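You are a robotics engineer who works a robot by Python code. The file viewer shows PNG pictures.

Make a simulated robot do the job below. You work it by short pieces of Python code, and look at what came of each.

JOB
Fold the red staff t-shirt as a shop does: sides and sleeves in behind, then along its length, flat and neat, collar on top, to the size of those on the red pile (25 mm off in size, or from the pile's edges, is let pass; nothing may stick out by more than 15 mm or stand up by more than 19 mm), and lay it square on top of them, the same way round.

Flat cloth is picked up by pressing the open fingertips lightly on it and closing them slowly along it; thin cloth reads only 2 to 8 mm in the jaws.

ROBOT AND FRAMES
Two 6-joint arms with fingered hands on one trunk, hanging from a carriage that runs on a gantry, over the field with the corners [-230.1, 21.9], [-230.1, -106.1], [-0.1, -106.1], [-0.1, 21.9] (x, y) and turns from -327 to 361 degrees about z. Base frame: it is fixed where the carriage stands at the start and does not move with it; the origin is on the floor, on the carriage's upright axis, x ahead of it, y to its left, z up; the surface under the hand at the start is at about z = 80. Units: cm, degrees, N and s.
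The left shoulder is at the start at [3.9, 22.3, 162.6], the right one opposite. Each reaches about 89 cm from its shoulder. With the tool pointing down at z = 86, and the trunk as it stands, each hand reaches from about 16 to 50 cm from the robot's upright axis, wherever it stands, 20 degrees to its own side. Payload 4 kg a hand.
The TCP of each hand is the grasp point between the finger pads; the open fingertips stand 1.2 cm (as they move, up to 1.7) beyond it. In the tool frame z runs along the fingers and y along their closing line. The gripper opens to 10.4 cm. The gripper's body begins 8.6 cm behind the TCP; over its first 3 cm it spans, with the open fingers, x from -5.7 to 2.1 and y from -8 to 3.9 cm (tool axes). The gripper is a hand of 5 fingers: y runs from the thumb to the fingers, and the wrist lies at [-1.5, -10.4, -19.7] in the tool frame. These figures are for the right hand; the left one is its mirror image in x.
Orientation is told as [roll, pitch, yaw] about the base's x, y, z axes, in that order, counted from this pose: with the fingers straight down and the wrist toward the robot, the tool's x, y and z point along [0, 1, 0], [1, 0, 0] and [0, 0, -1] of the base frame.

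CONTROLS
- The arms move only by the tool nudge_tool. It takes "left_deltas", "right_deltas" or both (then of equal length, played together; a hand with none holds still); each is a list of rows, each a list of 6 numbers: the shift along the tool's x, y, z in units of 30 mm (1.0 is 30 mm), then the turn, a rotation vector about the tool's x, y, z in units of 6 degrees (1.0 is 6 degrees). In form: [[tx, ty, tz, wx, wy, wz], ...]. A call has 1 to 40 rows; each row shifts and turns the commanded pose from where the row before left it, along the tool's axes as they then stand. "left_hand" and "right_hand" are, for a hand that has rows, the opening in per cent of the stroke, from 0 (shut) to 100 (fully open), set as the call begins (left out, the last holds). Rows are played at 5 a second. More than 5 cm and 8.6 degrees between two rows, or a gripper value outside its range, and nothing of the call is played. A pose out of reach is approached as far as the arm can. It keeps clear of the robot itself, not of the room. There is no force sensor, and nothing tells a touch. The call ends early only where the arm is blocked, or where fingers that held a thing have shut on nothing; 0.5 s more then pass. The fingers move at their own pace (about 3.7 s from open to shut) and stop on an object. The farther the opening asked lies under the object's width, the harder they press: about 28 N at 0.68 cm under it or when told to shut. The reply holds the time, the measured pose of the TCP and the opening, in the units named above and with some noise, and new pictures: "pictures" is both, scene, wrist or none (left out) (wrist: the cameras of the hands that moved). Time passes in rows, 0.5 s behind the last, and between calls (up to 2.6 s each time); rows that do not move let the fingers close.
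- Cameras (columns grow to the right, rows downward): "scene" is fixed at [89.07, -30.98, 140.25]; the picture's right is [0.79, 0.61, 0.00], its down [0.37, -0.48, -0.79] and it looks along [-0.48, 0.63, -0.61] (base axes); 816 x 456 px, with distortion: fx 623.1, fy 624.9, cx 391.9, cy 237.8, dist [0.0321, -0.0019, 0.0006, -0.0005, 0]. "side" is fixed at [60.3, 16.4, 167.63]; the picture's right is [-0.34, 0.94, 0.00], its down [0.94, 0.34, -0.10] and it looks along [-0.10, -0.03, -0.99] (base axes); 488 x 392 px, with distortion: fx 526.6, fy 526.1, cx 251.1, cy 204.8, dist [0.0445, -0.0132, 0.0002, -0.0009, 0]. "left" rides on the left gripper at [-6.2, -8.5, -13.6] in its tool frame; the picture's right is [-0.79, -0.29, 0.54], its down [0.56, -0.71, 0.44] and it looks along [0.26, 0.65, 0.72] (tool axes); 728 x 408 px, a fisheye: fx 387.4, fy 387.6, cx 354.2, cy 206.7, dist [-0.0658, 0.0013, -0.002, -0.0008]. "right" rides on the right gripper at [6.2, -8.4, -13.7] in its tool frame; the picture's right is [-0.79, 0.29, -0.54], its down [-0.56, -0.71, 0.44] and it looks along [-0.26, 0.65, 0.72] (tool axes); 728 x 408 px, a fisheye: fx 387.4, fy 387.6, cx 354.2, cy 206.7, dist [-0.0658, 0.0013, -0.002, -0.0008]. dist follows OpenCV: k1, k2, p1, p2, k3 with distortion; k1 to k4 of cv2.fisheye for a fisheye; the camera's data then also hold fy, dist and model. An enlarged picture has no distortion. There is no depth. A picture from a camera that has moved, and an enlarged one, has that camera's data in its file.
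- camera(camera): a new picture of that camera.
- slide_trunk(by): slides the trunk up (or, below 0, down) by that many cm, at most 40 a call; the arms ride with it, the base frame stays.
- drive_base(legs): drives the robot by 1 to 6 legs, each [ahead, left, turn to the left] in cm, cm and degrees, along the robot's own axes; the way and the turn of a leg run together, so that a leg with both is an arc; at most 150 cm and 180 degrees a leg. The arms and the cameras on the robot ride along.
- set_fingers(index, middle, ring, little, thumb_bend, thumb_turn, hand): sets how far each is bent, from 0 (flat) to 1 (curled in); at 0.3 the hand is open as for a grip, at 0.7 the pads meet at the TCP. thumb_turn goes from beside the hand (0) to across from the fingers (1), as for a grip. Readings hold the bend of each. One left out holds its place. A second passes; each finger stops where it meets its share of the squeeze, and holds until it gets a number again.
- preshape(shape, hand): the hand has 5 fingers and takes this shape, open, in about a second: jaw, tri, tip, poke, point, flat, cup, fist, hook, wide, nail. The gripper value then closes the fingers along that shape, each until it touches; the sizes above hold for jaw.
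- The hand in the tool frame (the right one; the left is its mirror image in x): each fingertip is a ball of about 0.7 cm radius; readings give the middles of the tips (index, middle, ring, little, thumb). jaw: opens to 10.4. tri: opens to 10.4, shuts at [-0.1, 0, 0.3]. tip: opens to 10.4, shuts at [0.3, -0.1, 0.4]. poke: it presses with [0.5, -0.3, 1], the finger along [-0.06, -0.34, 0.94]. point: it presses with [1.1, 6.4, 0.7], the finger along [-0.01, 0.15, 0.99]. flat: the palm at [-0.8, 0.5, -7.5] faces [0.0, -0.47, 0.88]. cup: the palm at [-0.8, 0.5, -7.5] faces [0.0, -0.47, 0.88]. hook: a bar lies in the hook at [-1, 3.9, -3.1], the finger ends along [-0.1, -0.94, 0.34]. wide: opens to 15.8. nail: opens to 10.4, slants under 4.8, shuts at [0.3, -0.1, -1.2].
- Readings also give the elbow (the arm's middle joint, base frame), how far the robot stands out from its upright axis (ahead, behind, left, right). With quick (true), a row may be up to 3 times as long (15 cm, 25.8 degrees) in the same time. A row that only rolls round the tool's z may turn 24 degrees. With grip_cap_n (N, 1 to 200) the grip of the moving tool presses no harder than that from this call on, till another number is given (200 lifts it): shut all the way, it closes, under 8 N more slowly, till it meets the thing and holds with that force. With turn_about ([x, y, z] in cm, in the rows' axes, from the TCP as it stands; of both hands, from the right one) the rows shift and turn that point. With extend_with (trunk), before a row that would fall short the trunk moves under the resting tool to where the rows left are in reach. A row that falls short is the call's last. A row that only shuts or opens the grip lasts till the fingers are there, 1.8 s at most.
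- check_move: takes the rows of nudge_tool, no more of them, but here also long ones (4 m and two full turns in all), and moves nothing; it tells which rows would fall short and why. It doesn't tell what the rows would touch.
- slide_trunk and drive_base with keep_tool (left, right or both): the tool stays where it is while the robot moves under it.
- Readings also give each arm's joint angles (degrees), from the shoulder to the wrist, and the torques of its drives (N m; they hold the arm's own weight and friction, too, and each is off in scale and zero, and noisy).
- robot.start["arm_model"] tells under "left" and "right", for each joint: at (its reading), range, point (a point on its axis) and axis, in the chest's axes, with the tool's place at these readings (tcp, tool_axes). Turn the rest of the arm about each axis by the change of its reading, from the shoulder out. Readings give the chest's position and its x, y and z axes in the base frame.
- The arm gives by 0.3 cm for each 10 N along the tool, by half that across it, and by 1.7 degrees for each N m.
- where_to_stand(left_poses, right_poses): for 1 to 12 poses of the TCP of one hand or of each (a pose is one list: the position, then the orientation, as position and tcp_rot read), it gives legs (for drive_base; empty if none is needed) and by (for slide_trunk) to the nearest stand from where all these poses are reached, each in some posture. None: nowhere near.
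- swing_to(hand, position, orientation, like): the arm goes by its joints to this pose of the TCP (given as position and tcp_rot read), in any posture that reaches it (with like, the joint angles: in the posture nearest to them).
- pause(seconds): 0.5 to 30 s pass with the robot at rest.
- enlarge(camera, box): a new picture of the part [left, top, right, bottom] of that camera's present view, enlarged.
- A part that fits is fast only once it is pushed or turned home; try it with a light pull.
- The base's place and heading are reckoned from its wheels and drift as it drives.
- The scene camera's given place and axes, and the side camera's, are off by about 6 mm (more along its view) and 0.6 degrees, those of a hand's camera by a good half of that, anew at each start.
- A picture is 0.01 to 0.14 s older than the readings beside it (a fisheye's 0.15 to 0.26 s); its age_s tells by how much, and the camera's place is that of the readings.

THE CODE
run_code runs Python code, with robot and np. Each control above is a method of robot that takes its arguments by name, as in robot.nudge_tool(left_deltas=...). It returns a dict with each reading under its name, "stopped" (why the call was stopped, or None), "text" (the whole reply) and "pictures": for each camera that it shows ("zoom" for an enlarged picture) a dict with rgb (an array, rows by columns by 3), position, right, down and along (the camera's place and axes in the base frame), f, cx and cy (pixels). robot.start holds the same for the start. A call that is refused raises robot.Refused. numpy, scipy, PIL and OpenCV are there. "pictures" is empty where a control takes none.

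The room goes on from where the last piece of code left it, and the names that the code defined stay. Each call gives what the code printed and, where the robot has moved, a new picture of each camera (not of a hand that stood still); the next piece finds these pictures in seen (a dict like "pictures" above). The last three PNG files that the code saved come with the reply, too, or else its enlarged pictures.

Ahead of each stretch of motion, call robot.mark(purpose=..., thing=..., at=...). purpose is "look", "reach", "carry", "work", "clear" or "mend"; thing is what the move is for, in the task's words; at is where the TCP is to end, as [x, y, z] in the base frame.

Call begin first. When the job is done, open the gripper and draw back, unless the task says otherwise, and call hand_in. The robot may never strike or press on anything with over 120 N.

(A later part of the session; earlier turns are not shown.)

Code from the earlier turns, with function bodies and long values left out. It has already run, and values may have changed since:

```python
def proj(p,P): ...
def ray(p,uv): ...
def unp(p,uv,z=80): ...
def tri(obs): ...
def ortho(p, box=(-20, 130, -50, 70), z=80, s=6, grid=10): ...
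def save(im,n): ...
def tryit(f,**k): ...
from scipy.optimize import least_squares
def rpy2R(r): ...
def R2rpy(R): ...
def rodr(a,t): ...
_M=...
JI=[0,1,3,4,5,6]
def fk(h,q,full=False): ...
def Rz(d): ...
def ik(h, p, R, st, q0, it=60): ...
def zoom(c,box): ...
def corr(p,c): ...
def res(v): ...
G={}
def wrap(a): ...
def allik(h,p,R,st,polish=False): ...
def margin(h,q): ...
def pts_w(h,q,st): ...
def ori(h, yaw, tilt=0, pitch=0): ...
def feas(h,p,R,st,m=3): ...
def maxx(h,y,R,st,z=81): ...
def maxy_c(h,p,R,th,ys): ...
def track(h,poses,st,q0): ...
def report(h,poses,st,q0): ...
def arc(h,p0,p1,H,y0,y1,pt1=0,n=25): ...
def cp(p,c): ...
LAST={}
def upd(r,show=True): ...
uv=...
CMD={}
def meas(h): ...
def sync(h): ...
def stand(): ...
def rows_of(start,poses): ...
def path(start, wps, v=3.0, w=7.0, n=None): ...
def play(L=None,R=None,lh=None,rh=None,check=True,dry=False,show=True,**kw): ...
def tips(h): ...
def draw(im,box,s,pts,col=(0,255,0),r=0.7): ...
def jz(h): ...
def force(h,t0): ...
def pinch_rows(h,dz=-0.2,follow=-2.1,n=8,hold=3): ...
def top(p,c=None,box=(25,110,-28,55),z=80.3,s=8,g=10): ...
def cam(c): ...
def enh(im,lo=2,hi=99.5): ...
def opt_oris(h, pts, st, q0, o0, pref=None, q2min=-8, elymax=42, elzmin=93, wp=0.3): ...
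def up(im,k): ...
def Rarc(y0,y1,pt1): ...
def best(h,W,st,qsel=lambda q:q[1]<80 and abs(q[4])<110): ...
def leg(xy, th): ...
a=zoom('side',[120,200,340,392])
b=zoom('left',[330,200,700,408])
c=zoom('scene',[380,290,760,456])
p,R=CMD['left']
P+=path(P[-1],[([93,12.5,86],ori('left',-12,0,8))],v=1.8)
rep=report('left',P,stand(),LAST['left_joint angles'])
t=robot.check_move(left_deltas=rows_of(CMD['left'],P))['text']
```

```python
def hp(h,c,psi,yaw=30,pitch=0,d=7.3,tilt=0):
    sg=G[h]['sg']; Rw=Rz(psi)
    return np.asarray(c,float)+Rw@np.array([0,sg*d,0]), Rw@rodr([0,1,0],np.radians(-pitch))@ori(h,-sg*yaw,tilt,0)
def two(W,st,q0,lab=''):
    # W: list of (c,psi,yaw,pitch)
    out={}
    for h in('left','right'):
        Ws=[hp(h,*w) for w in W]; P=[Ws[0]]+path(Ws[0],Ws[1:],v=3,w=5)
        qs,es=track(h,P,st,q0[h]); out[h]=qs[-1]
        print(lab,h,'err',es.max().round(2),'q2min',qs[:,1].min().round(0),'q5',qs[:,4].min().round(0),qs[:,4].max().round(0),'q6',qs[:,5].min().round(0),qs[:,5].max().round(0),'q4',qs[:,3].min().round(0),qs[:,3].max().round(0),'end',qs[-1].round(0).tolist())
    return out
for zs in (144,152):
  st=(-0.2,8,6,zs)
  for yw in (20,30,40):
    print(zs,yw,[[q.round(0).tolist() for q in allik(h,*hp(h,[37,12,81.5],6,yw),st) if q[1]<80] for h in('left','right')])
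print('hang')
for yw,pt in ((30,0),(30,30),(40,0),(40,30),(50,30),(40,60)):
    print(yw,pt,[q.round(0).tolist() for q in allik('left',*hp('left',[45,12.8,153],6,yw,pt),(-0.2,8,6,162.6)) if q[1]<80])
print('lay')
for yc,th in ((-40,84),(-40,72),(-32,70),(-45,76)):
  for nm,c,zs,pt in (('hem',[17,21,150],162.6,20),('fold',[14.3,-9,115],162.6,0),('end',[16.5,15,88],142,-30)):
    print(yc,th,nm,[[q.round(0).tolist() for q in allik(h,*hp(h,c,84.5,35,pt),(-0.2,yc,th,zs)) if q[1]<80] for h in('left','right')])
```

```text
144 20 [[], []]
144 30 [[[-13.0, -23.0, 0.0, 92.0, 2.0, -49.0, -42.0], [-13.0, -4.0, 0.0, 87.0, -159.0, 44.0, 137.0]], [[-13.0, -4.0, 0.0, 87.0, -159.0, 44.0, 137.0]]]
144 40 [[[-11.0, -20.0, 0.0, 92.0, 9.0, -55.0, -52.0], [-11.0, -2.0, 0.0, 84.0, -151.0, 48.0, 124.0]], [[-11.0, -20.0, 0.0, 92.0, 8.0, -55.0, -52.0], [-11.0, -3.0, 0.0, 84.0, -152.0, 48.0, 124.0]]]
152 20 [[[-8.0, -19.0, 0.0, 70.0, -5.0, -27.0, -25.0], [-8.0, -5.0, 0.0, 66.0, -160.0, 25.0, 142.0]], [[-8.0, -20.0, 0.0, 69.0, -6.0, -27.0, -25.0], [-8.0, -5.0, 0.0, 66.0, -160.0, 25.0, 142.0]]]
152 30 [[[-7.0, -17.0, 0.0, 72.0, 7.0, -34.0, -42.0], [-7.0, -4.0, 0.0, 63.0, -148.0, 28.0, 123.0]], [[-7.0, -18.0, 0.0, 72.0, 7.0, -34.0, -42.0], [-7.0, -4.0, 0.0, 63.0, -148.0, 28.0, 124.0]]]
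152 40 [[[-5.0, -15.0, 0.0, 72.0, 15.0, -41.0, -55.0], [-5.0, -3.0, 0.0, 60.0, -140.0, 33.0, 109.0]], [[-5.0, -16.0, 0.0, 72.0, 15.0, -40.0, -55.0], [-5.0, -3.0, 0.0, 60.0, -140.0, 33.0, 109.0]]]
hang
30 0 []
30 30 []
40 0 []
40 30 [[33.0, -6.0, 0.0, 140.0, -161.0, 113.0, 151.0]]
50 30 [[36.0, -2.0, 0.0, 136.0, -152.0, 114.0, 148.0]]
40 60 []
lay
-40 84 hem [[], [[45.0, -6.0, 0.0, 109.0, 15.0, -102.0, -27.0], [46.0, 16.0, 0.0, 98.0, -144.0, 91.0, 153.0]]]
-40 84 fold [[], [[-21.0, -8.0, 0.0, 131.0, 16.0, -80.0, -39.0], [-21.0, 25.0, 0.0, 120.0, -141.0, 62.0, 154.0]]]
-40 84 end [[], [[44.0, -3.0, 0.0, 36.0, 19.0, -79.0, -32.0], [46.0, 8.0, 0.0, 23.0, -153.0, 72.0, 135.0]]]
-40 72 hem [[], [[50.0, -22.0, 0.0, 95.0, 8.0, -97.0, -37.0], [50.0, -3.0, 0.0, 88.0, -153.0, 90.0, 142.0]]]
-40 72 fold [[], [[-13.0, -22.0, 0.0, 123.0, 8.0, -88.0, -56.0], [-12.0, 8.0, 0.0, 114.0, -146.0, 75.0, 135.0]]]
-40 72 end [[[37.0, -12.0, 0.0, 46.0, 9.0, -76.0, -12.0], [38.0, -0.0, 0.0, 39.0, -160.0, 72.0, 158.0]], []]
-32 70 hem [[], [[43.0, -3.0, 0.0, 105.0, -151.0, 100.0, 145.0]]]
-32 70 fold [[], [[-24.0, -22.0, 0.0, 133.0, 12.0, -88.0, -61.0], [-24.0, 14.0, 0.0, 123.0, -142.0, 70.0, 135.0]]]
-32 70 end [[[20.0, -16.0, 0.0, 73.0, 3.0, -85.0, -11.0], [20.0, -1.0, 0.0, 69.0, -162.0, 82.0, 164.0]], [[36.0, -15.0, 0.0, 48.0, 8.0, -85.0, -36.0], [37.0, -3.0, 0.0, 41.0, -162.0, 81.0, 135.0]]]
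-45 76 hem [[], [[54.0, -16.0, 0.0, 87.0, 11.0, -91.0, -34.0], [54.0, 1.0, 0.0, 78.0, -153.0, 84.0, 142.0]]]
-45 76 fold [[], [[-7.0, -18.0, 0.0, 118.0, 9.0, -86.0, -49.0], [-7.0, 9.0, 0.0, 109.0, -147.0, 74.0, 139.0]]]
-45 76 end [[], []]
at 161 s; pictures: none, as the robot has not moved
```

```python
def hpose(h,c,psi,x,d=7.3):
    # x=(yaw inward, pitch about the line between the hands, roll about the heading)
    sg=G[h]['sg']; Rw=Rz(psi)
    return np.asarray(c,float)+Rw@np.array([0,sg*d,0]), Rw@rodr([1,0,0],np.radians(-sg*x[2]))@rodr([0,1,0],np.radians(-x[1]))@ori(h,-sg*x[0])
def lims(h,q):
    rg=_M[h]['rg']; lo=rg[:,0]+7; hi=rg[:,1]-7; lo[1]=max(-18,-8-max(0,q[0]-15)*0.2); lo[3]=24; lo[5]=12 if abs(q[4])>100 else lo[5]
    return lo,hi
def optx(h,c,psi,st,q,x0,pref,w=(1,0.25,0.7),d=7.3):
    def f(x):
        qq,e=ik(h,*hpose(h,c,psi,x,d),st,q,50); lo,hi=lims(h,qq)
        return np.r_[e*30,np.maximum(0,lo-qq)[JI]*4,np.maximum(0,qq-hi)[JI]*4,(x-pref)*np.array(w)]
    s=least_squares(f,np.array(x0,float)+.01,x_scale=10,jac=lambda x:np.array([(f(x+dd)-f(x-dd))/2 for dd in np.eye(3)]).T,max_nfev=30)
    qq,e=ik(h,*hpose(h,c,psi,s.x,d),st,q,80); return s.x,qq,e
def chain(seq,yawp,verbose=True):
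    res={}
    for h in('left','right'):
        x=np.array([yawp[h],0,0.]); c,psi,st,pt=seq[0][1:]
        qs=[q for q in allik(h,*hpose(h,c,psi,x),st) if q[1]<80 and q[4]<-100]
        if not qs: print(h,'no start'); continue
        q=qs[0]; res[h]=[]
        for nm,c,psi,st,pt in seq:
            x,q,e=optx(h,c,psi,st,q,x,np.array([yawp[h],pt,0.])); res[h].append((x,q))
            if verbose: print(h[0],nm.ljust(7),x.round(0),q.round(0),round(e,2))
    return res
B0=lambda z,x=-0.2:(x,16,-6,z); B1=lambda z:(-0.2,-38,72,z)
seq=[('pinch',[37,12,81.5],6,B0(144),0),('up10',[40,12,92],6,B0(144),5),('trunk',[40,12,110.6],6,B0(162.6),5),('up',[48,12,130],6,B0(162.6),15),('hang',[53,11,153],6,B0(162.6),25),
('hem',[17,21,150],84.5,B1(162.6),20),('mid',[15.6,6,133],84.5,B1(162.6),10),('fold',[14.3,-9,115],84.5,B1(162.6),0),('arc',[15.5,3,111],84.5,B1(162.6),-10),('arc2',[16.2,11,102],84.5,B1(162.6),-20),('arc3',[16.2,11,92],84.5,B1(148),-25),('end',[16.6,15.5,88],84.5,B1(148),-35)]
res=chain(seq,{'left':50,'right':28})
```

```text
l pinch   [50. -0. -0.] [ -13.   -3.    0.   87. -153.   47.  126.] 0.0
l up10    [50.  5.  1.] [ -14.   -3.    0.  106. -157.   60.  133.] 0.0
l trunk   [50.  5.  1.] [ -14.   -3.    0.  106. -157.   60.  133.] 0.0
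l up      [51.  8.  3.] [   9.   -0.    0.  120. -157.   90.  148.] 0.01
l hang    [52. 23.  7.] [  40.   -2.    0.  124. -157.  108.  156.] 0.0
l hem     [51. 11.  3.] [  49.    0.    0.   99. -157.  104.  154.] 0.0
l mid     [51. -1.  5.] [  15.   -4.    0.  120. -157.  103.  154.] 0.0
l fold    [ 51. -18.   6.] [ -15.   -8.    0.  114. -156.   87.  145.] 0.0
l arc     [ 50. -14.   2.] [   3.   -4.    0.   92. -157.   78.  144.] 0.0
l arc2    [ 50. -20.  -0.] [  23.   -1.    0.   48. -152.   62.  137.] 0.0
l arc3    [ 50. -25.   0.] [  24.   -1.    0.   55. -153.   74.  143.] 0.01
l end     [ 50. -23.  -0.] [  38.   -0.    0.   24. -149.   57.  132.] 0.02
r pinch   [28. -0.  0.] [  -8.   -3.    0.   82. -152.   48.  125.] 0.0
r up10    [28.  5. -0.] [  -8.   -3.    0.  101. -155.   61.  132.] 0.0
r trunk   [28.  5.  0.] [  -8.   -3.    0.  101. -155.   61.  132.] 0.0
r up      [28. 16.  0.] [   9.   -4.    0.  116. -157.   80.  142.] 0.0
r hang    [28. 25.  0.] [  41.   -2.    0.  117. -155.  101.  155.] 0.01
r hem     [28. 20.  0.] [  46.   -4.    0.   96. -157.   92.  149.] 0.0
r mid     [28. 10.  0.] [  14.    1.    0.  119. -154.   93.  149.] 0.0
r fold    [28. -0.  0.] [ -17.    9.    0.  119. -150.   71.  142.] 0.0
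r arc     [28. -9.  1.] [   6.    1.    0.   90. -157.   77.  140.] 0.0
r arc2    [ 28. -17.   1.] [  30.   -2.    0.   40. -157.   59.  133.] 0.0
r arc3    [ 29. -19.   3.] [  28.   -1.    0.   51. -157.   70.  137.] 0.02
r end     [ 25. -17.   8.] [  47.   -1.    0.    5. -144.   44.  123.] 0.6
at 161 s; pictures: none, as the robot has not moved
```

```python
import inspect, time
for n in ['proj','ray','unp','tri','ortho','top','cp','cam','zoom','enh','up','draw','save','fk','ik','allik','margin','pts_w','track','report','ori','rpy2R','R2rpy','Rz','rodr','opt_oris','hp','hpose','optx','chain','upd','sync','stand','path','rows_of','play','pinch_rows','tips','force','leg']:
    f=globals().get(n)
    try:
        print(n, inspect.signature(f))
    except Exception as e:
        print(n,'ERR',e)
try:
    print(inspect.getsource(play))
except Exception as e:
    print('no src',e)
print(LAST.keys())
print(LAST.get('text'))
p1=cam('scene'); p2=cam('side')
print(type(p1), p1.keys())
```

```text
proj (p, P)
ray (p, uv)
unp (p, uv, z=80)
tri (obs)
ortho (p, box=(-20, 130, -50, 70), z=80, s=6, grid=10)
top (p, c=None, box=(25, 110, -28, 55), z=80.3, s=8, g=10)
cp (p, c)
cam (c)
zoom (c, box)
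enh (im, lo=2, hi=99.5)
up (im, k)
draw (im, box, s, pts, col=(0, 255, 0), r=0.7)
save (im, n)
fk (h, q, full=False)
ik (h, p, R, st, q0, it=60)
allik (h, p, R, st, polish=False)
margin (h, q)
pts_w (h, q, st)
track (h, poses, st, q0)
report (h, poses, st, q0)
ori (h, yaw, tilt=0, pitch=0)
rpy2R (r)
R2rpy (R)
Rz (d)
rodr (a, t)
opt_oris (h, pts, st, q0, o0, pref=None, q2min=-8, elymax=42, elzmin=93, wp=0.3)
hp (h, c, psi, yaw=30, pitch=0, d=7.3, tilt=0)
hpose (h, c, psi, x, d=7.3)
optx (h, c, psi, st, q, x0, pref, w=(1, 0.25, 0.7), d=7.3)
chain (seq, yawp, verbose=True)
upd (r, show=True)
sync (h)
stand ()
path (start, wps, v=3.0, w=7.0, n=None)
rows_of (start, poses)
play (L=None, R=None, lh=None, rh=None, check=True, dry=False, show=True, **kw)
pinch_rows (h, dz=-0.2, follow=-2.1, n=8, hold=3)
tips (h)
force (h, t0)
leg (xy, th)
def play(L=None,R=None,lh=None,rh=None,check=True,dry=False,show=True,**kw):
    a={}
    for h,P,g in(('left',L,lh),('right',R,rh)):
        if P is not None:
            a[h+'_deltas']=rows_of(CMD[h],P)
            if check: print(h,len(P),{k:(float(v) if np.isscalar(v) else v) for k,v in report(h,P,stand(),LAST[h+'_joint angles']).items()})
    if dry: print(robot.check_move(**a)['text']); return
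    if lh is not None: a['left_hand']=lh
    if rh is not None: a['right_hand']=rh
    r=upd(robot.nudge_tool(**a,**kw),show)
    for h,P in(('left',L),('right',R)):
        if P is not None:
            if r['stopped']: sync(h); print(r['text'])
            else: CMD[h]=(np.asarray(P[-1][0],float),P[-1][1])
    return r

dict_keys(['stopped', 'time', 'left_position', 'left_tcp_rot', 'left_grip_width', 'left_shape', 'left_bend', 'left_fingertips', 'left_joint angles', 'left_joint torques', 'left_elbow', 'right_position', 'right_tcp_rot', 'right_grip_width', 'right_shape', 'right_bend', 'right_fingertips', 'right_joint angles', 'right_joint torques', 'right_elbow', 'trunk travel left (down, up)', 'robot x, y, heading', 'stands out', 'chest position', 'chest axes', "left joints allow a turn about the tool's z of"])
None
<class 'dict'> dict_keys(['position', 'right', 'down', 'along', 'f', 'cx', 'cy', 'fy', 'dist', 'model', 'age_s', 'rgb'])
at 161 s; pictures: none, as the robot has not moved
```

```python
print({k:LAST[k] for k in LAST})
save(p1['rgb'],'s.png'); 
im=top(p2,'side',box=(20,110,-25,52),s=10); save(im,'t.png')
im=top(p1,'scene',box=(-5,110,-25,52),s=8); save(im,'t2.png')
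```

```text
{'stopped': None, 'time': 160.6, 'left_position': [92.91, 12.59, 115.83], 'left_tcp_rot': [0.0, -8.4, -12.0], 'left_grip_width': 4.64, 'left_shape': 'jaw', 'left_bend': [0.52, 0.52, 0.52, 0.52, 0.52, 1.0], 'left_fingertips': [[-0.86, 3.12, 0.39], [1.0, 3.02, 0.39], [2.87, 3.15, -0.04], [4.99, 3.18, -1.24], [0.05, -3.15, 0.36]], 'left_joint angles': [10.5, 68.5, 0.0, 66.1, 46.6, -49.5, 28.2], 'left_joint torques': [9.31, 20.57, 0.32, 3.19, -1.13, 0.66, -0.02], 'left_elbow': [49.7, 26.4, 132.3], 'right_position': [5.02, -48.24, 121.46], 'right_tcp_rot': [0.1, -0.1, -55.3], 'right_grip_width': 10.37, 'right_shape': 'jaw', 'right_bend': [0.3, 0.3, 0.3, 0.3, 0.3, 0.98], 'right_fingertips': [[1.11, 5.78, 0.33], [-0.98, 5.87, 0.4], [-3.15, 5.82, -0.03], [-5.53, 5.57, -1.79], [0.02, -5.88, 0.14]], 'right_joint angles': [-34.4, 141.6, 0.0, 139.5, 19.3, -36.3, 127.4], 'right_joint torques': [10.87, 8.13, 1.78, -1.66, -0.47, -0.18, 0.18], 'right_elbow': [-23.6, -39.7, 164.7], 'trunk travel left (down, up)': [-61.4, 18.6], 'robot x, y, heading': [-0.13, 3.03, -55.2], 'stands out': [53.0, 9.0, 89.0, 52.0], 'chest position': [-0.18, 3.05, 144.18], 'chest axes': [[0.5702, -0.8215, 0.0], [0.8215, 0.5702, 0.0], [0.0, 0.0, 1.0]], "left joints allow a turn about the tool's z of": [40.0, -70.0]}
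at 161 s; pictures: s.png, t.png, t2.png
```

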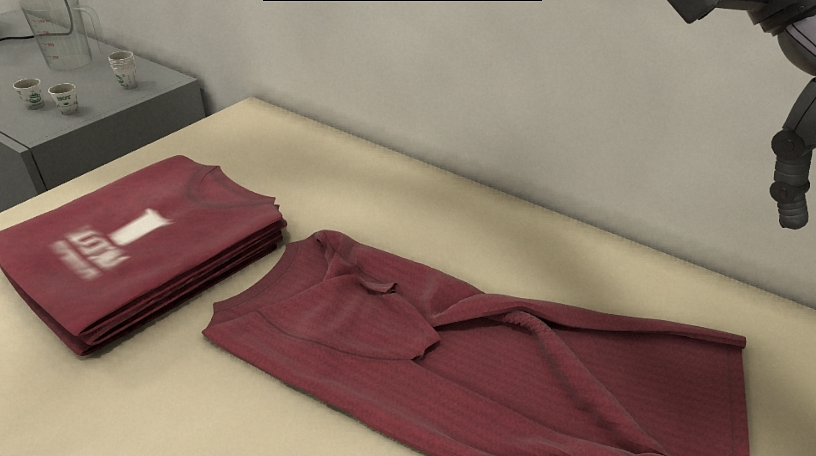

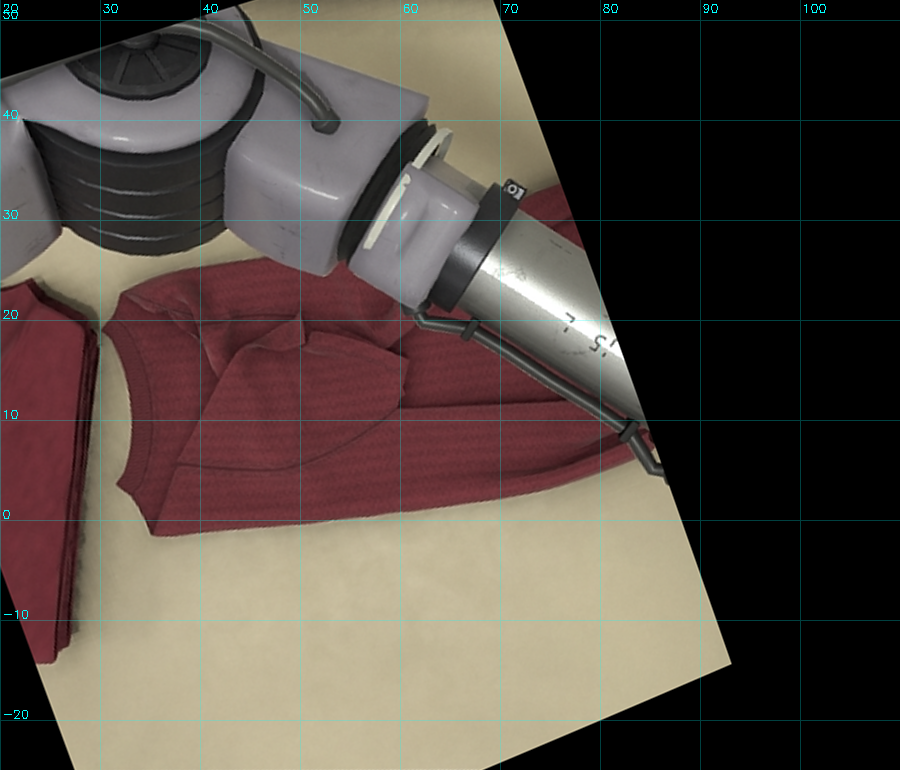

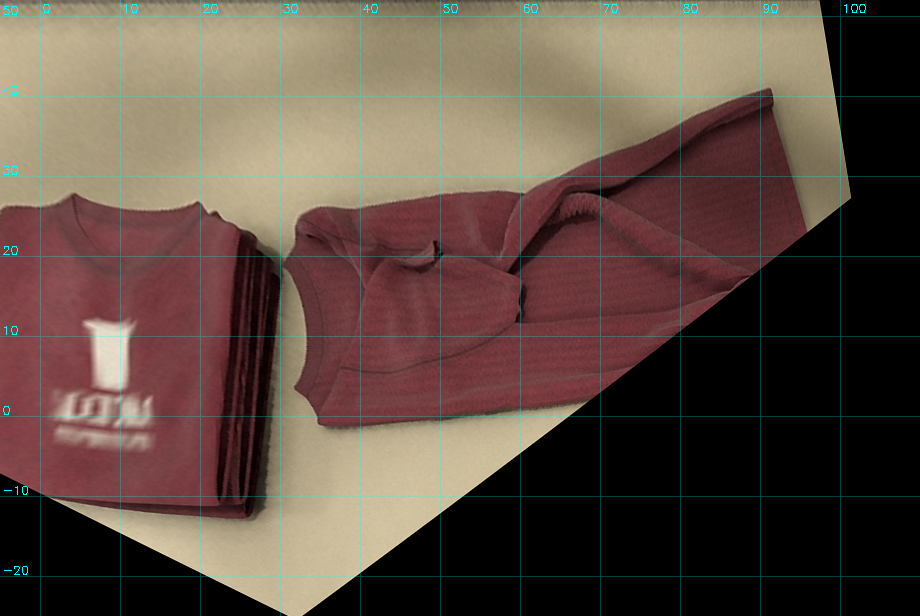

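```python
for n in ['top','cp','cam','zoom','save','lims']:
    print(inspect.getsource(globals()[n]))
print(B0,B1)
ps=cp(p2,'side'); 
uv=np.array([proj(ps,np.array([x,y,80.5])) for x in (24,56) for y in (-6,30)]); print(uv)
b=[int(uv[:,0].min()),int(max(0,uv[:,1].min())),int(uv[:,0].max()),int(uv[:,1].max())]; print(b)
zs=zoom('side',b)
im=top(zs,'side',box=(24,58,-6,30),z=80.8,s=26,g=5); save(enh(np.array(im)),'a.png')
pc=cp(p1,'scene')
uv=np.array([proj(pc,np.array([x,y,80.5])) for x in (26,52) for y in (-4,28)]); 
b2=[int(uv[:,0].min()),int(max(0,uv[:,1].min())),int(uv[:,0].max()),int(min(455,uv[:,1].max()))]; print(b2)
zc=zoom('scene',b2); save(enh(zc['rgb']),'b.png')
```

```text
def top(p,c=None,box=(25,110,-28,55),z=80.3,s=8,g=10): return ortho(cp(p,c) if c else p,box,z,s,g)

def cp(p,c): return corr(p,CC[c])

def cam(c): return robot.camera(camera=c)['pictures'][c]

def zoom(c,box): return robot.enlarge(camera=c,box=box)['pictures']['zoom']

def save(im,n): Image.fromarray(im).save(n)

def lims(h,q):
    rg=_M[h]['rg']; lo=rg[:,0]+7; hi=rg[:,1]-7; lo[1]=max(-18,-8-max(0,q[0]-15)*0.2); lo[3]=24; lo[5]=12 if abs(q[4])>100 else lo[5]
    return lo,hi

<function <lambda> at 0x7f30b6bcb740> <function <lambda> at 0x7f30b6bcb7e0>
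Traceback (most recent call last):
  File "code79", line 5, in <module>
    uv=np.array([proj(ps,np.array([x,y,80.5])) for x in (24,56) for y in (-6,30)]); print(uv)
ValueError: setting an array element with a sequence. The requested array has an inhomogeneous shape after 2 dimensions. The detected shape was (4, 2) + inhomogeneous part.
at 161 s; pictures: none, as the robot has not moved
```

```python
def pj(p,P): return np.asarray(proj(p,np.asarray(P,float))[0],float).reshape(-1,2) if np.ndim(P)>1 else np.asarray(proj(p,np.asarray(P,float))[0],float).ravel()
def zbox(c,P):
    p=cp(cam(c),c); uv=np.array([pj(p,a) for a in P]); H,W=p['rgb'].shape[:2]
    b=[int(max(0,uv[:,0].min())),int(max(0,uv[:,1].min())),int(min(W-1,uv[:,0].max())),int(min(H-1,uv[:,1].max()))]
    return zoom(c,b)
zs=zbox('side',[[x,y,80.5] for x in (24,56) for y in (-6,30)])
im=top(zs,'side',box=(24,58,-6,30),z=80.8,s=26,g=5); save(enh(np.array(im)),'a.png')
zc=zbox('scene',[[x,y,80.5] for x in (28,52) for y in (-4,28)]); save(enh(zc['rgb']),'b.png')
```

```text
at 161 s; pictures: a.png, b.png
```

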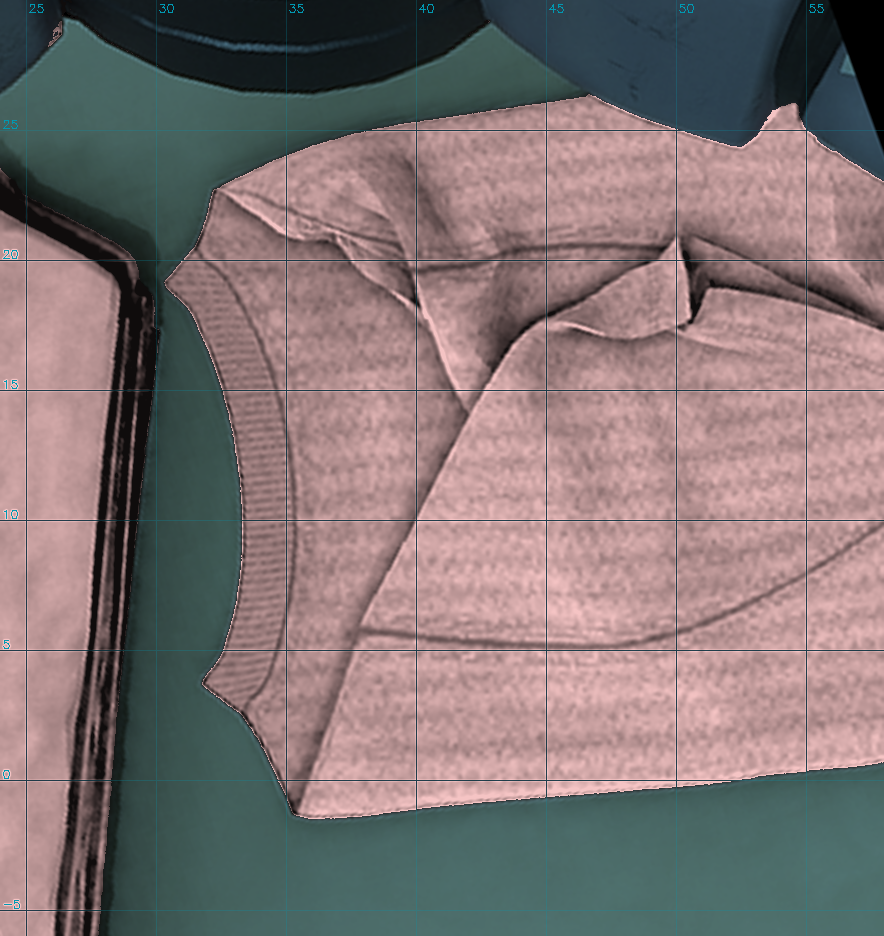

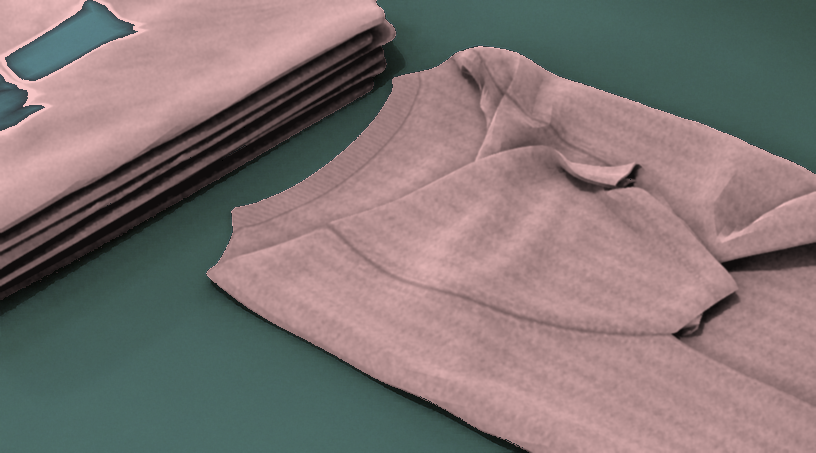

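```python
print(B0(144),B1(160))
print(_M['left']['rg'])
seq=[('pinch',(38.5,12.1,81.3),5.6,B0(144),0),
('lift',(38,12,100),5.6,B0(150),0),
('lift2',(40,12,125),5.6,B0(162.6),10),
('hang',(42,12,153),5.6,B0(162.6),20),
('hang2',(17,21,151),84.5,B1(162.6),20),
('down',(15.7,6,133),84.5,B1(162.6),10),
('fold',(14.3,-9,115),84.5,B1(162.6),0),
('arc1',(15.5,3,111),84.5,B1(156),-10),
('arc2',(16.2,11,102),84.5,B1(150),-20),
('end',(16.6,15.5,88),84.5,B1(143),-20)]
for yp in ({'left':50,'right':28},{'left':35,'right':20}):
    print(yp); res=chain(seq,yp)
```

```text
(-0.2, 16, -6, 144) (-0.2, -38, 72, 160)
[[ -66.  170.]
 [ -23.  147.]
 [   0.    0.]
 [   2.  144.]
 [-164.  164.]
 [-115.  115.]
 [-172.  172.]]
{'left': 50, 'right': 28}
l pinch   [50. -0. -0.] [ -11.   -3.    0.   84. -152.   47.  126.] 0.0
l lift    [50. -1.  1.] [ -13.   -3.    0.  111. -157.   69.  138.] 0.0
l lift2   [51.  4.  3.] [  -6.   -2.    0.  127. -157.   86.  145.] 0.0
l hang    [68. 22. 16.] [  36.   10.    0.  138. -131.  109.  166.] 0.0
l hang2   [51. 12.  3.] [  50.    0.    0.   99. -157.  105.  154.] 0.01
l down    [51. -6.  3.] [  18.   -4.    0.  116. -157.  108.  156.] 0.0
l fold    [ 51. -20.   5.] [ -13.   -8.    0.  113. -156.   89.  146.] 0.0
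l arc1    [ 51. -16.   2.] [   6.   -4.    0.  101. -157.   91.  150.] 0.0
l arc2    [ 50. -20.  -0.] [  21.   -1.    0.   77. -156.   86.  148.] 0.0
l end     [ 50. -20.  -0.] [  30.    0.    0.   49. -153.   69.  140.] 0.0
r pinch   [28. -0.  0.] [  -6.   -3.    0.   79. -152.   48.  125.] 0.0
r lift    [28.  2.  1.] [  -9.   -3.    0.  107. -157.   68.  136.] 0.0
r lift2   [28. 11.  0.] [  -5.   -3.    0.  124. -157.   79.  141.] 0.0
r hang    [33. 27.  5.] [  34.    3.    0.  138. -143.  108.  165.] 0.0
r hang2   [28. 20.  0.] [  48.   -4.    0.   96. -157.   93.  150.] 0.01
r down    [28. 10.  0.] [  15.    2.    0.  119. -154.   93.  149.] 0.01
r fold    [28. -0.  0.] [ -17.    9.    0.  119. -150.   71.  142.] 0.0
r arc1    [28. -8.  1.] [   8.    1.    0.  100. -157.   88.  144.] 0.0
r arc2    [ 29. -14.   3.] [  24.   -1.    0.   73. -157.   82.  141.] 0.0
r end     [ 29. -14.   2.] [  35.   -2.    0.   41. -157.   63.  135.] 0.0
{'left': 35, 'right': 20}
left no start
r pinch   [20.  1.  0.] [  -8.   -4.    0.   82. -157.   44.  134.] 0.01
r lift    [21.  7.  2.] [ -14.   -3.    0.  109. -157.   58.  140.] 0.0
r lift2   [21. 18.  2.] [ -12.   -4.    0.  126. -157.   66.  144.] 0.0
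r hang    [32. 28.  5.] [  34.    3.    0.  138. -144.  108.  166.] 0.02
r hang2   [22. 27.  4.] [  42.   -3.    0.  102. -157.   84.  156.] 0.01
r down    [20. 13.  1.] [  11.    1.    0.  122. -157.   88.  155.] 0.0
r fold    [20. -0.  0.] [ -19.    7.    0.  121. -155.   70.  150.] 0.0
r arc1    [21. -3.  3.] [   4.    1.    0.  105. -157.   80.  150.] 0.0
r arc2    [21. -8.  5.] [  19.   -1.    0.   79. -157.   76.  147.] 0.0
r end     [21. -8.  4.] [  28.   -2.    0.   52. -157.   59.  141.] 0.0
at 161 s; pictures: none, as the robot has not moved
```

```python
st=(0,0,0,146)
for X,Z in((38,81.3),(55,84),(30,97),(55,130)):
  print('X,Z',X,Z)
  for d in (7.3,9.5):
    for yw in (-40,-25,-10,0,10,20,30,40):
        s=allik('left',*hpose('left',(X,0,Z),0,(yw,0,0),d),st)
        print('  d',d,'yaw',yw,[q[[0,1,3,4,5,6]].round(0).astype(int).tolist() for q in s if q[1]<80])
```

```text
X,Z 38 81.3
  d 7.3 yaw -40 [[-11, -23, 87, 126, 51, -124]]
  d 7.3 yaw -25 [[-14, -19, 89, 139, 44, -143]]
  d 7.3 yaw -10 [[-14, -14, 89, 156, 39, -164]]
  d 7.3 yaw 0 []
  d 7.3 yaw 10 []
  d 7.3 yaw 20 []
  d 7.3 yaw 30 [[-11, -21, 86, 3, -45, -41], [-10, -4, 80, -157, 40, 134]]
  d 7.3 yaw 40 [[-9, -19, 86, 10, -51, -52], [-8, -2, 78, -149, 44, 121]]
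  d 9.5 yaw -40 [[-12, -20, 89, 130, 51, -126]]
  d 9.5 yaw -25 [[-14, -16, 91, 143, 44, -144]]
  d 9.5 yaw -10 [[-14, -11, 90, 160, 39, -165]]
  d 9.5 yaw 0 []
  d 9.5 yaw 10 [[-13, -23, 84, -15, -35, -13]]
  d 9.5 yaw 20 [[-12, -21, 86, -3, -40, -29], [-12, -3, 83, -163, 38, 148]]
  d 9.5 yaw 30 [[-11, -18, 88, 6, -46, -41], [-10, -1, 81, -153, 40, 134]]
  d 9.5 yaw 40 [[-9, -16, 88, 13, -52, -52], [-8, 0, 78, -146, 44, 121]]
X,Z 55 84
  d 7.3 yaw -40 [[21, -17, 56, 131, 57, -117], [24, -23, 32, -68, -50, 89]]
  d 7.3 yaw -25 [[17, -14, 62, 142, 49, -137], [19, -22, 41, -62, -41, 68]]
  d 7.3 yaw -10 [[15, -10, 63, 157, 43, -159], [16, -21, 48, -48, -35, 43]]
  d 7.3 yaw 0 [[16, -20, 51, -35, -34, 23]]
  d 7.3 yaw 10 [[16, -19, 55, -21, -36, 2]]
  d 7.3 yaw 20 [[17, -17, 57, -8, -39, -16]]
  d 7.3 yaw 30 [[18, -16, 57, 3, -43, -31], [19, -3, 51, -157, 40, 136]]
  d 7.3 yaw 40 [[21, -14, 56, 12, -48, -44], [21, -2, 46, -148, 42, 121]]
  d 9.5 yaw -40 [[19, -14, 59, 134, 57, -120], [22, -21, 36, -66, -49, 85]]
  d 9.5 yaw -25 [[16, -12, 64, 145, 49, -139], [18, -20, 44, -58, -41, 64]]
  d 9.5 yaw -10 [[14, -8, 64, 160, 43, -161], [15, -19, 51, -44, -36, 38]]
  d 9.5 yaw 0 [[15, -18, 54, -30, -35, 19]]
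  d 9.5 yaw 10 [[15, -17, 57, -17, -37, -1]]
  d 9.5 yaw 20 [[16, -15, 59, -4, -41, -18], [16, -2, 56, -164, 39, 150]]
  d 9.5 yaw 30 [[18, -13, 59, 7, -45, -33], [18, -1, 52, -153, 40, 134]]
  d 9.5 yaw 40 [[20, -11, 58, 15, -50, -46], [21, 0, 47, -145, 43, 119]]
X,Z 30 97
  d 7.3 yaw -40 []
  d 7.3 yaw -25 []
  d 7.3 yaw -10 []
  d 7.3 yaw 0 []
  d 7.3 yaw 10 []
  d 7.3 yaw 20 []
  d 7.3 yaw 30 []
  d 7.3 yaw 40 [[-25, -4, 122, -158, 69, 134]]
  d 9.5 yaw -40 []
  d 9.5 yaw -25 []
  d 9.5 yaw -10 []
  d 9.5 yaw 0 []
  d 9.5 yaw 10 []
  d 9.5 yaw 20 []
  d 9.5 yaw 30 [[-27, -1, 124, -161, 65, 146]]
  d 9.5 yaw 40 [[-25, 2, 122, -154, 68, 138]]
X,Z 55 130
  d 7.3 yaw -40 []
  d 7.3 yaw -25 []
  d 7.3 yaw -10 []
  d 7.3 yaw 0 []
  d 7.3 yaw 10 []
  d 7.3 yaw 20 []
  d 7.3 yaw 30 []
  d 7.3 yaw 40 [[46, -3, 101, -158, 115, 157]]
  d 9.5 yaw -40 []
  d 9.5 yaw -25 []
  d 9.5 yaw -10 []
  d 9.5 yaw 0 []
  d 9.5 yaw 10 []
  d 9.5 yaw 20 []
  d 9.5 yaw 30 []
  d 9.5 yaw 40 [[46, 1, 101, -153, 114, 157]]
at 161 s; pictures: none, as the robot has not moved
```

```python
stB=B0(144.18); stN=stand(); print(stN)
def relocate(p,R,s_from,s_to):
    Rf=Rz(s_from[2]); Rt=Rz(s_to[2])
    pl=Rf.T@(np.asarray(p)-np.array([s_from[0],s_from[1],s_from[3]]))
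    return Rt@pl+np.array([s_to[0],s_to[1],s_to[3]]), Rt@Rf.T@R
pL,RL=hpose('left',(41,12.4,103),5.6,(52,4,0))
qs=[q for q in allik('left',pL,RL,stB) if q[4]<-100]; print(np.round(qs))
qL=qs[0]; pL0,RL0=relocate(pL,RL,stB,stN); print(pL0,R2rpy(RL0))
q0=np.array(LAST['left_joint angles'])
for t in np.linspace(0,1,11):
    P=pts_w('left',q0+(qL-q0)*t,stN); print(round(t,1),'elbow',P[3].round(0),'wrist',P[5].round(0),'tcp',P[-1].round(0))
```

```text
(-0.18, 3.05, -55.2, 144.18)
[[  -6.   -3.    0.  121. -160.   83.  141.]]
[ 29.04996935 -25.20405588 103.        ] [  3.15398429  -2.46140298 -95.66777446]
0.0 elbow [ 50.  26. 132.] wrist [ 80.  17. 134.] tcp [ 93.  13. 116.]
0.1 elbow [ 48.  25. 128.] wrist [ 77.  12. 130.] tcp [ 94.   5. 116.]
0.2 elbow [ 46.  24. 125.] wrist [ 73.   7. 127.] tcp [ 90.  -4. 118.]
0.3 elbow [ 44.  23. 121.] wrist [ 68.   2. 125.] tcp [ 83. -13. 120.]
0.4 elbow [ 41.  21. 118.] wrist [ 62.  -2. 123.] tcp [ 73. -21. 121.]
0.5 elbow [ 38.  20. 115.] wrist [ 56.  -5. 122.] tcp [ 61. -27. 120.]
0.6 elbow [ 35.  18. 113.] wrist [ 50.  -8. 121.] tcp [ 50. -30. 118.]
0.7 elbow [ 31.  17. 112.] wrist [ 44. -10. 121.] tcp [ 40. -31. 114.]
0.8 elbow [ 27.  15. 110.] wrist [ 39. -11. 121.] tcp [ 34. -30. 110.]
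0.9 elbow [ 23.  14. 110.] wrist [ 34. -13. 122.] tcp [ 30. -28. 106.]
1.0 elbow [ 19.  12. 110.] wrist [ 31. -14. 122.] tcp [ 29. -25. 103.]
at 161 s; pictures: none, as the robot has not moved
```

```python
robot.mark(purpose='reach',thing='left shoulder of the red t-shirt',at=[41,19.7,103])
r=upd(robot.swing_to(hand='left',position=[float(v) for v in pL0],orientation=[float(v) for v in R2rpy(RL0)],like=[float(v) for v in qL])); sync('left')
print(r['text'][:300])
if not r['stopped'] and LAST['left_joint angles'][4]<-100:
    lg=leg((-0.3,16),-6); print(lg)
    r=upd(robot.drive_base(legs=[lg])); sync('left'); sync('right'); print(r['text'][:300])
```

```text
t 165.4 stopped None base [-0.13, 3.03, -55.2] chest [-0.18, 3.04, 144.13]
  left [29.09, -25.23, 102.92] [3.3, -2.4, -95.6] w 4.64 q [-6.3, -2.9, 0.0, 121.5, -160.0, 82.7, 140.7] tq [7.1, -2.37, 0.34, 6.67, 1.14, -0.51, -0.09]
  right [5.03, -48.23, 121.52] [0.1, -0.1, -55.3] w 10.37 q [-34.2, 141.6, 0.0, 139.6, 19.5, -36.2, 127.3] tq [10.55, 7.88, 1.76, -2.1, -0.57, -0.25, 0.24]
time: 165.4
left_position: [29.09, -25.23, 102.92]
left_tcp_rot: [3.3, -2.4, -95.6]
left_grip_width: 4.64
left_shape: jaw
left_bend: [0.52, 0.52, 0.52, 0.52, 0.52, 1.0]
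left_fingertips: [[-0.86, 3.12, 0.39], [1.0, 3.02, 0.39], [2.87, 3.15, -0.04], [4.99, 3.18, -1.24], [0.05, -3.15, 0.36]]
left_joint
[-6.960482711940576, 11.425086902949994, 49.19999999999999]
t 168.3 stopped None base [-1.45, 15.94, -5.8] chest [-1.57, 16.19, 144.13]
  left [38.89, 20.2, 102.94] [3.3, -2.4, -46.1] w 4.64 q [-6.4, -2.9, 0.0, 121.6, -159.9, 82.8, 140.6] tq [6.9, -2.27, 0.25, 7.04, 1.18, -0.57, -0.04]
  right [40.89, -13.03, 121.5] [0.1, -0.1, -5.6] w 10.37 q [-34.2, 141.6, 0.0, 139.6, 19.6, -36.2, 127.3] tq [10.44, 7.82, 1.8, -2.0, -0.63, -0.25, 0.27]
time: 168.3
left_position: [38.89, 20.2, 102.94]
left_tcp_rot: [3.3, -2.4, -46.1]
left_grip_width: 4.64
left_shape: jaw
left_bend: [0.52, 0.52, 0.52, 0.52, 0.52, 1.0]
left_fingertips: [[-0.86, 3.12, 0.39], [1.0, 3.02, 0.39], [2.87, 3.15, -0.04], [4.99, 3.18, -1.24], [0.05, -3.15, 0.36]]
left_joint a
at 168 s; pictures: scene, right, left, side
```

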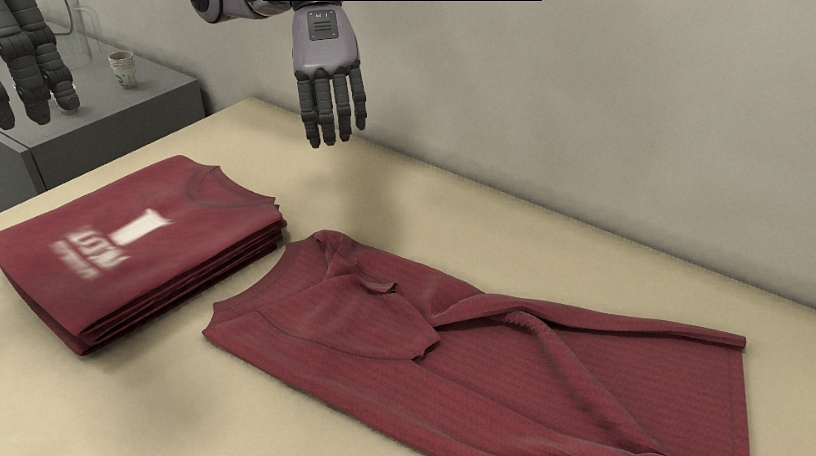

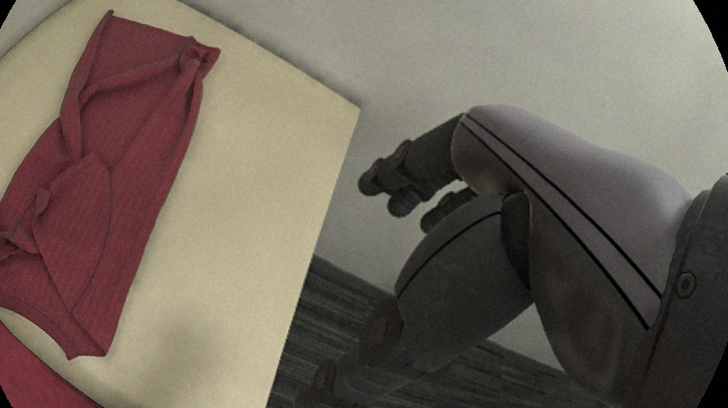

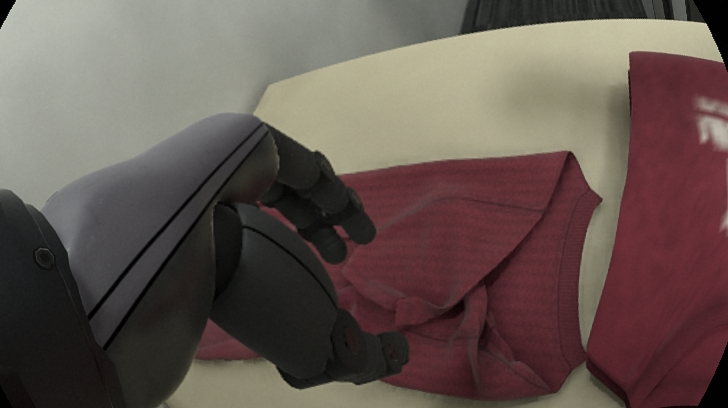

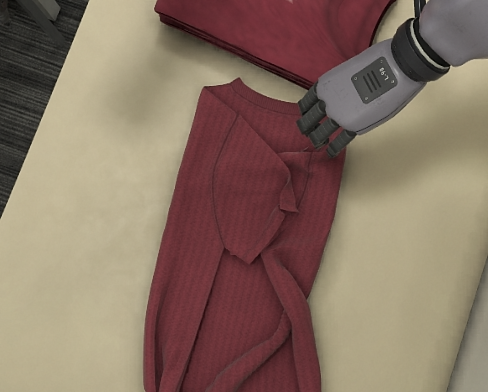

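```python
stN=stand(); print(stN)
pR,RR=hpose('right',(38,8.5,101),5.6,(29,4,0))
qs=[q for q in allik('right',pR,RR,stN) if q[4]<-100 and q[1]<80]; print(pR,np.round(qs))
qR=qs[0]; q0=np.array(LAST['right_joint angles'])
for t in np.linspace(0,1,11):
    P=pts_w('right',q0+(qR-q0)*t,stN); print(round(t,1),'elbow',P[3].round(0),'wrist',P[5].round(0),'tcp',P[-1].round(0))
pl=seen['left']; pr=seen['right']
zl=zoom('left',[380,120,640,408]); save(enh(zl['rgb']),'a.png')
im=top(zl,None,box=(26,56,-5,29),z=80.8,s=26,g=5); save(enh(im),'b.png')
zr=zoom('right',[0,0,260,380]); im=top(zr,None,box=(25,108,-10,50),z=80.5,s=11,g=10); save(enh(im),'c.png')
```

```text
(-1.57, 16.19, -5.8, 144.13)
[ 38.71235517   1.23483998 101.        ] [[  -4.    6.    0.  115. -151.   77.  143.]]
0.0 elbow [ 16. -29. 165.] wrist [ 30. -14. 141.] tcp [ 41. -13. 121.]
0.1 elbow [ 11. -35. 161.] wrist [ 29. -17. 142.] tcp [ 41. -10. 125.]
0.2 elbow [  6. -39. 155.] wrist [ 27. -19. 142.] tcp [ 40.  -8. 127.]
0.3 elbow [  2. -41. 149.] wrist [ 25. -21. 140.] tcp [ 38.  -7. 128.]
0.4 elbow [ -1. -41. 141.] wrist [ 24. -22. 138.] tcp [ 36.  -7. 127.]
0.5 elbow [ -4. -39. 134.] wrist [ 23. -23. 134.] tcp [ 35.  -7. 124.]
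0.6 elbow [ -5. -36. 127.] wrist [ 22. -21. 131.] tcp [ 35.  -7. 119.]
0.7 elbow [ -5. -31. 120.] wrist [ 23. -19. 127.] tcp [ 36.  -6. 114.]
0.8 elbow [ -4. -25. 115.] wrist [ 25. -16. 124.] tcp [ 37.  -4. 109.]
0.9 elbow [ -2. -18. 112.] wrist [ 27. -11. 121.] tcp [ 38.  -2. 104.]
1.0 elbow [  0. -10. 110.] wrist [ 30.  -6. 120.] tcp [ 39.   1. 101.]
at 168 s; pictures: a.png, b.png, c.png
```

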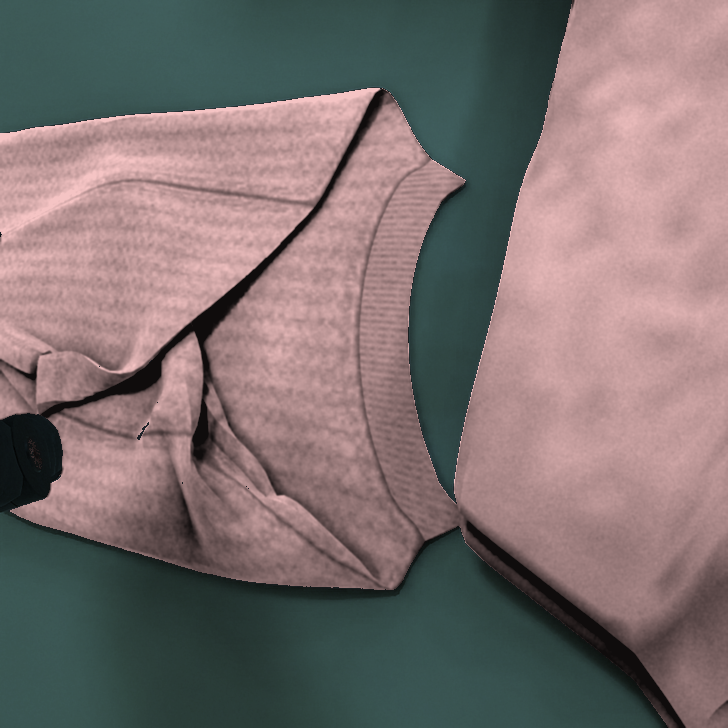

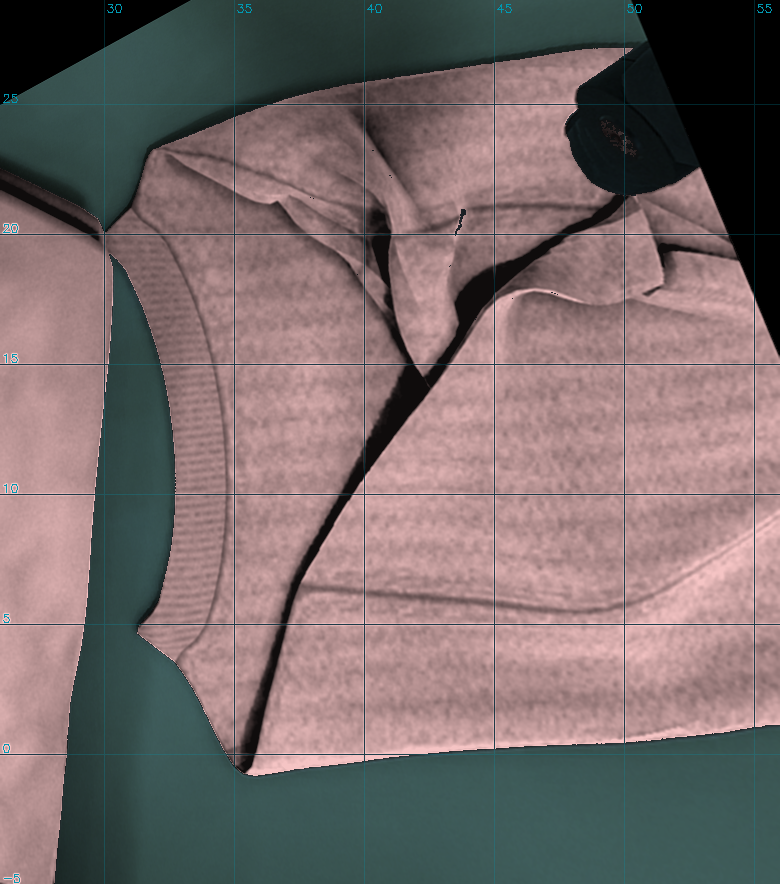

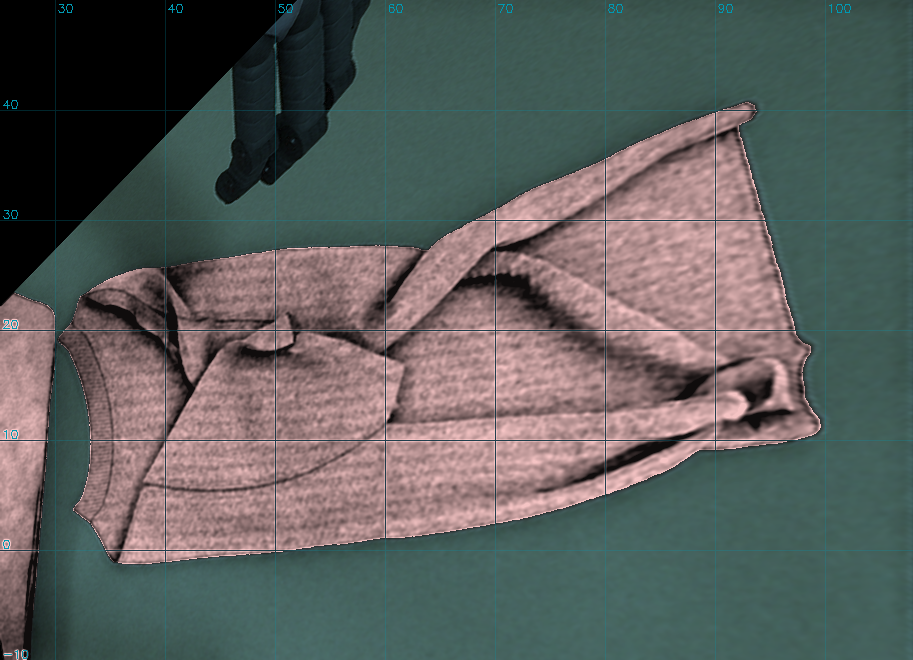

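```python
pR,RR=hpose('right',(37,9,99),5.6,(29,3,0))
qs=[q for q in allik('right',pR,RR,stN) if q[4]<-100 and q[1]<80]; qR=qs[0]; print(pR,qR.round(0))
robot.mark(purpose='reach',thing='right shoulder of the red t-shirt',at=[float(v) for v in pR])
r=upd(robot.swing_to(hand='right',position=[float(v) for v in pR],orientation=[float(v) for v in R2rpy(RR)],like=[float(v) for v in qR])); sync('right'); sync('left')
print(r['text'][:200])
```

```text
[37.71235517  1.73483998 99.        ] [  -7.    4.    0.  114. -152.   75.  141.]
Traceback (most recent call last):
  File "code86", line 4, in <module>
    r=upd(robot.swing_to(hand='right',position=[float(v) for v in pR],orientation=[float(v) for v in R2rpy(RR)],like=[float(v) for v in qR])); sync('right'); sync('left')
          ~~~~~~~~~~~~~~^^^^^^^^^^^^^^^^^^^^^^^^^^^^^^^^^^^^^^^^^^^^^^^^^^^^^^^^^^^^^^^^^^^^^^^^^^^^^^^^^^^^^^^^^^^^^^^^^^^^^^^^^^^^^^^^^^^^
Refused: it found no way there; nothing moved
at 168 s; pictures: scene, side
```

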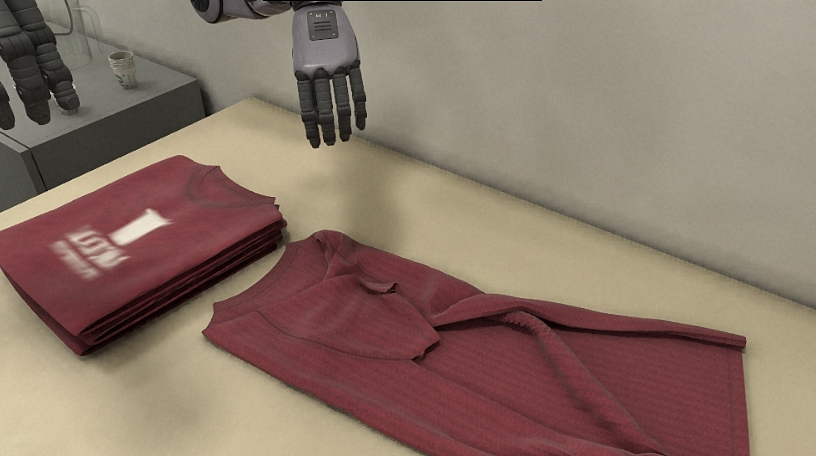

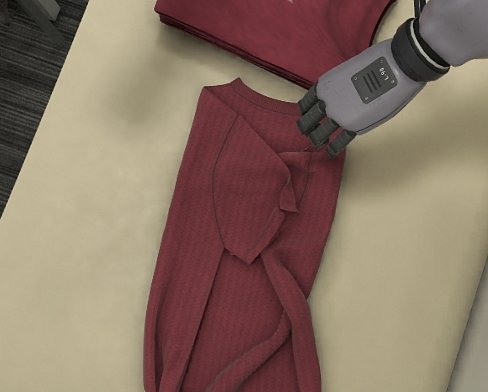

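```python
ok=False
for c,x in (((39,5,101),(29,3,0)),((42,3,103),(29,3,0)),((44,0,106),(29,3,0)),((46,-4,110),(29,3,0))):
    pR,RR=hpose('right',c,5.6,x)
    qs=[q for q in allik('right',pR,RR,stN) if q[4]<-100 and q[1]<80]
    if not qs: print('no ik',c); continue
    qR=qs[0]; print(pR,qR.round(0))
    robot.mark(purpose='reach',thing='right shoulder of the red t-shirt',at=[float(v) for v in pR])
    try:
        r=upd(robot.swing_to(hand='right',position=[float(v) for v in pR],orientation=[float(v) for v in R2rpy(RR)],like=[float(v) for v in qR])); sync('right'); sync('left'); ok=True
        break
    except robot.Refused as e: print('refused',e)
```

```text
[ 39.71235517  -2.26516002 101.        ] [  -1.   13.    0.  112. -145.   76.  145.]
refused it found no way there; nothing moved
[ 42.71235517  -4.26516002 103.        ] [   5.   15.    0.  108. -142.   78.  146.]
refused it found no way there; nothing moved
[ 44.71235517  -7.26516002 106.        ] [  10.   20.    0.  105. -137.   80.  148.]
refused it found no way there; nothing moved
[ 46.71235517 -11.26516002 110.        ] [  17.   27.    0.  102. -131.   83.  149.]
t 172.5 stopped None base [-1.46, 15.96, -5.7] chest [-1.57, 16.18, 144.19]
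  left [38.88, 20.2, 102.94] [3.3, -2.4, -46.0] w 4.64 q [-6.4, -2.9, 0.0, 121.5, -159.9, 82.7, 140.6] tq [6.9, -1.44, 0.34, 6.79, 1.24, -0.62, -0.04]
  right [46.74, -11.23, 110.05] [-1.4, -2.7, 34.5] w 10.37 q [16.5, 27.2, 0.0, 102.0, -130.5, 82.4, 149.3] tq [11.2, 7.91, 1.83, 5.74, 1.07, -0.53, 0.19]
at 172 s; pictures: scene, right, side
```

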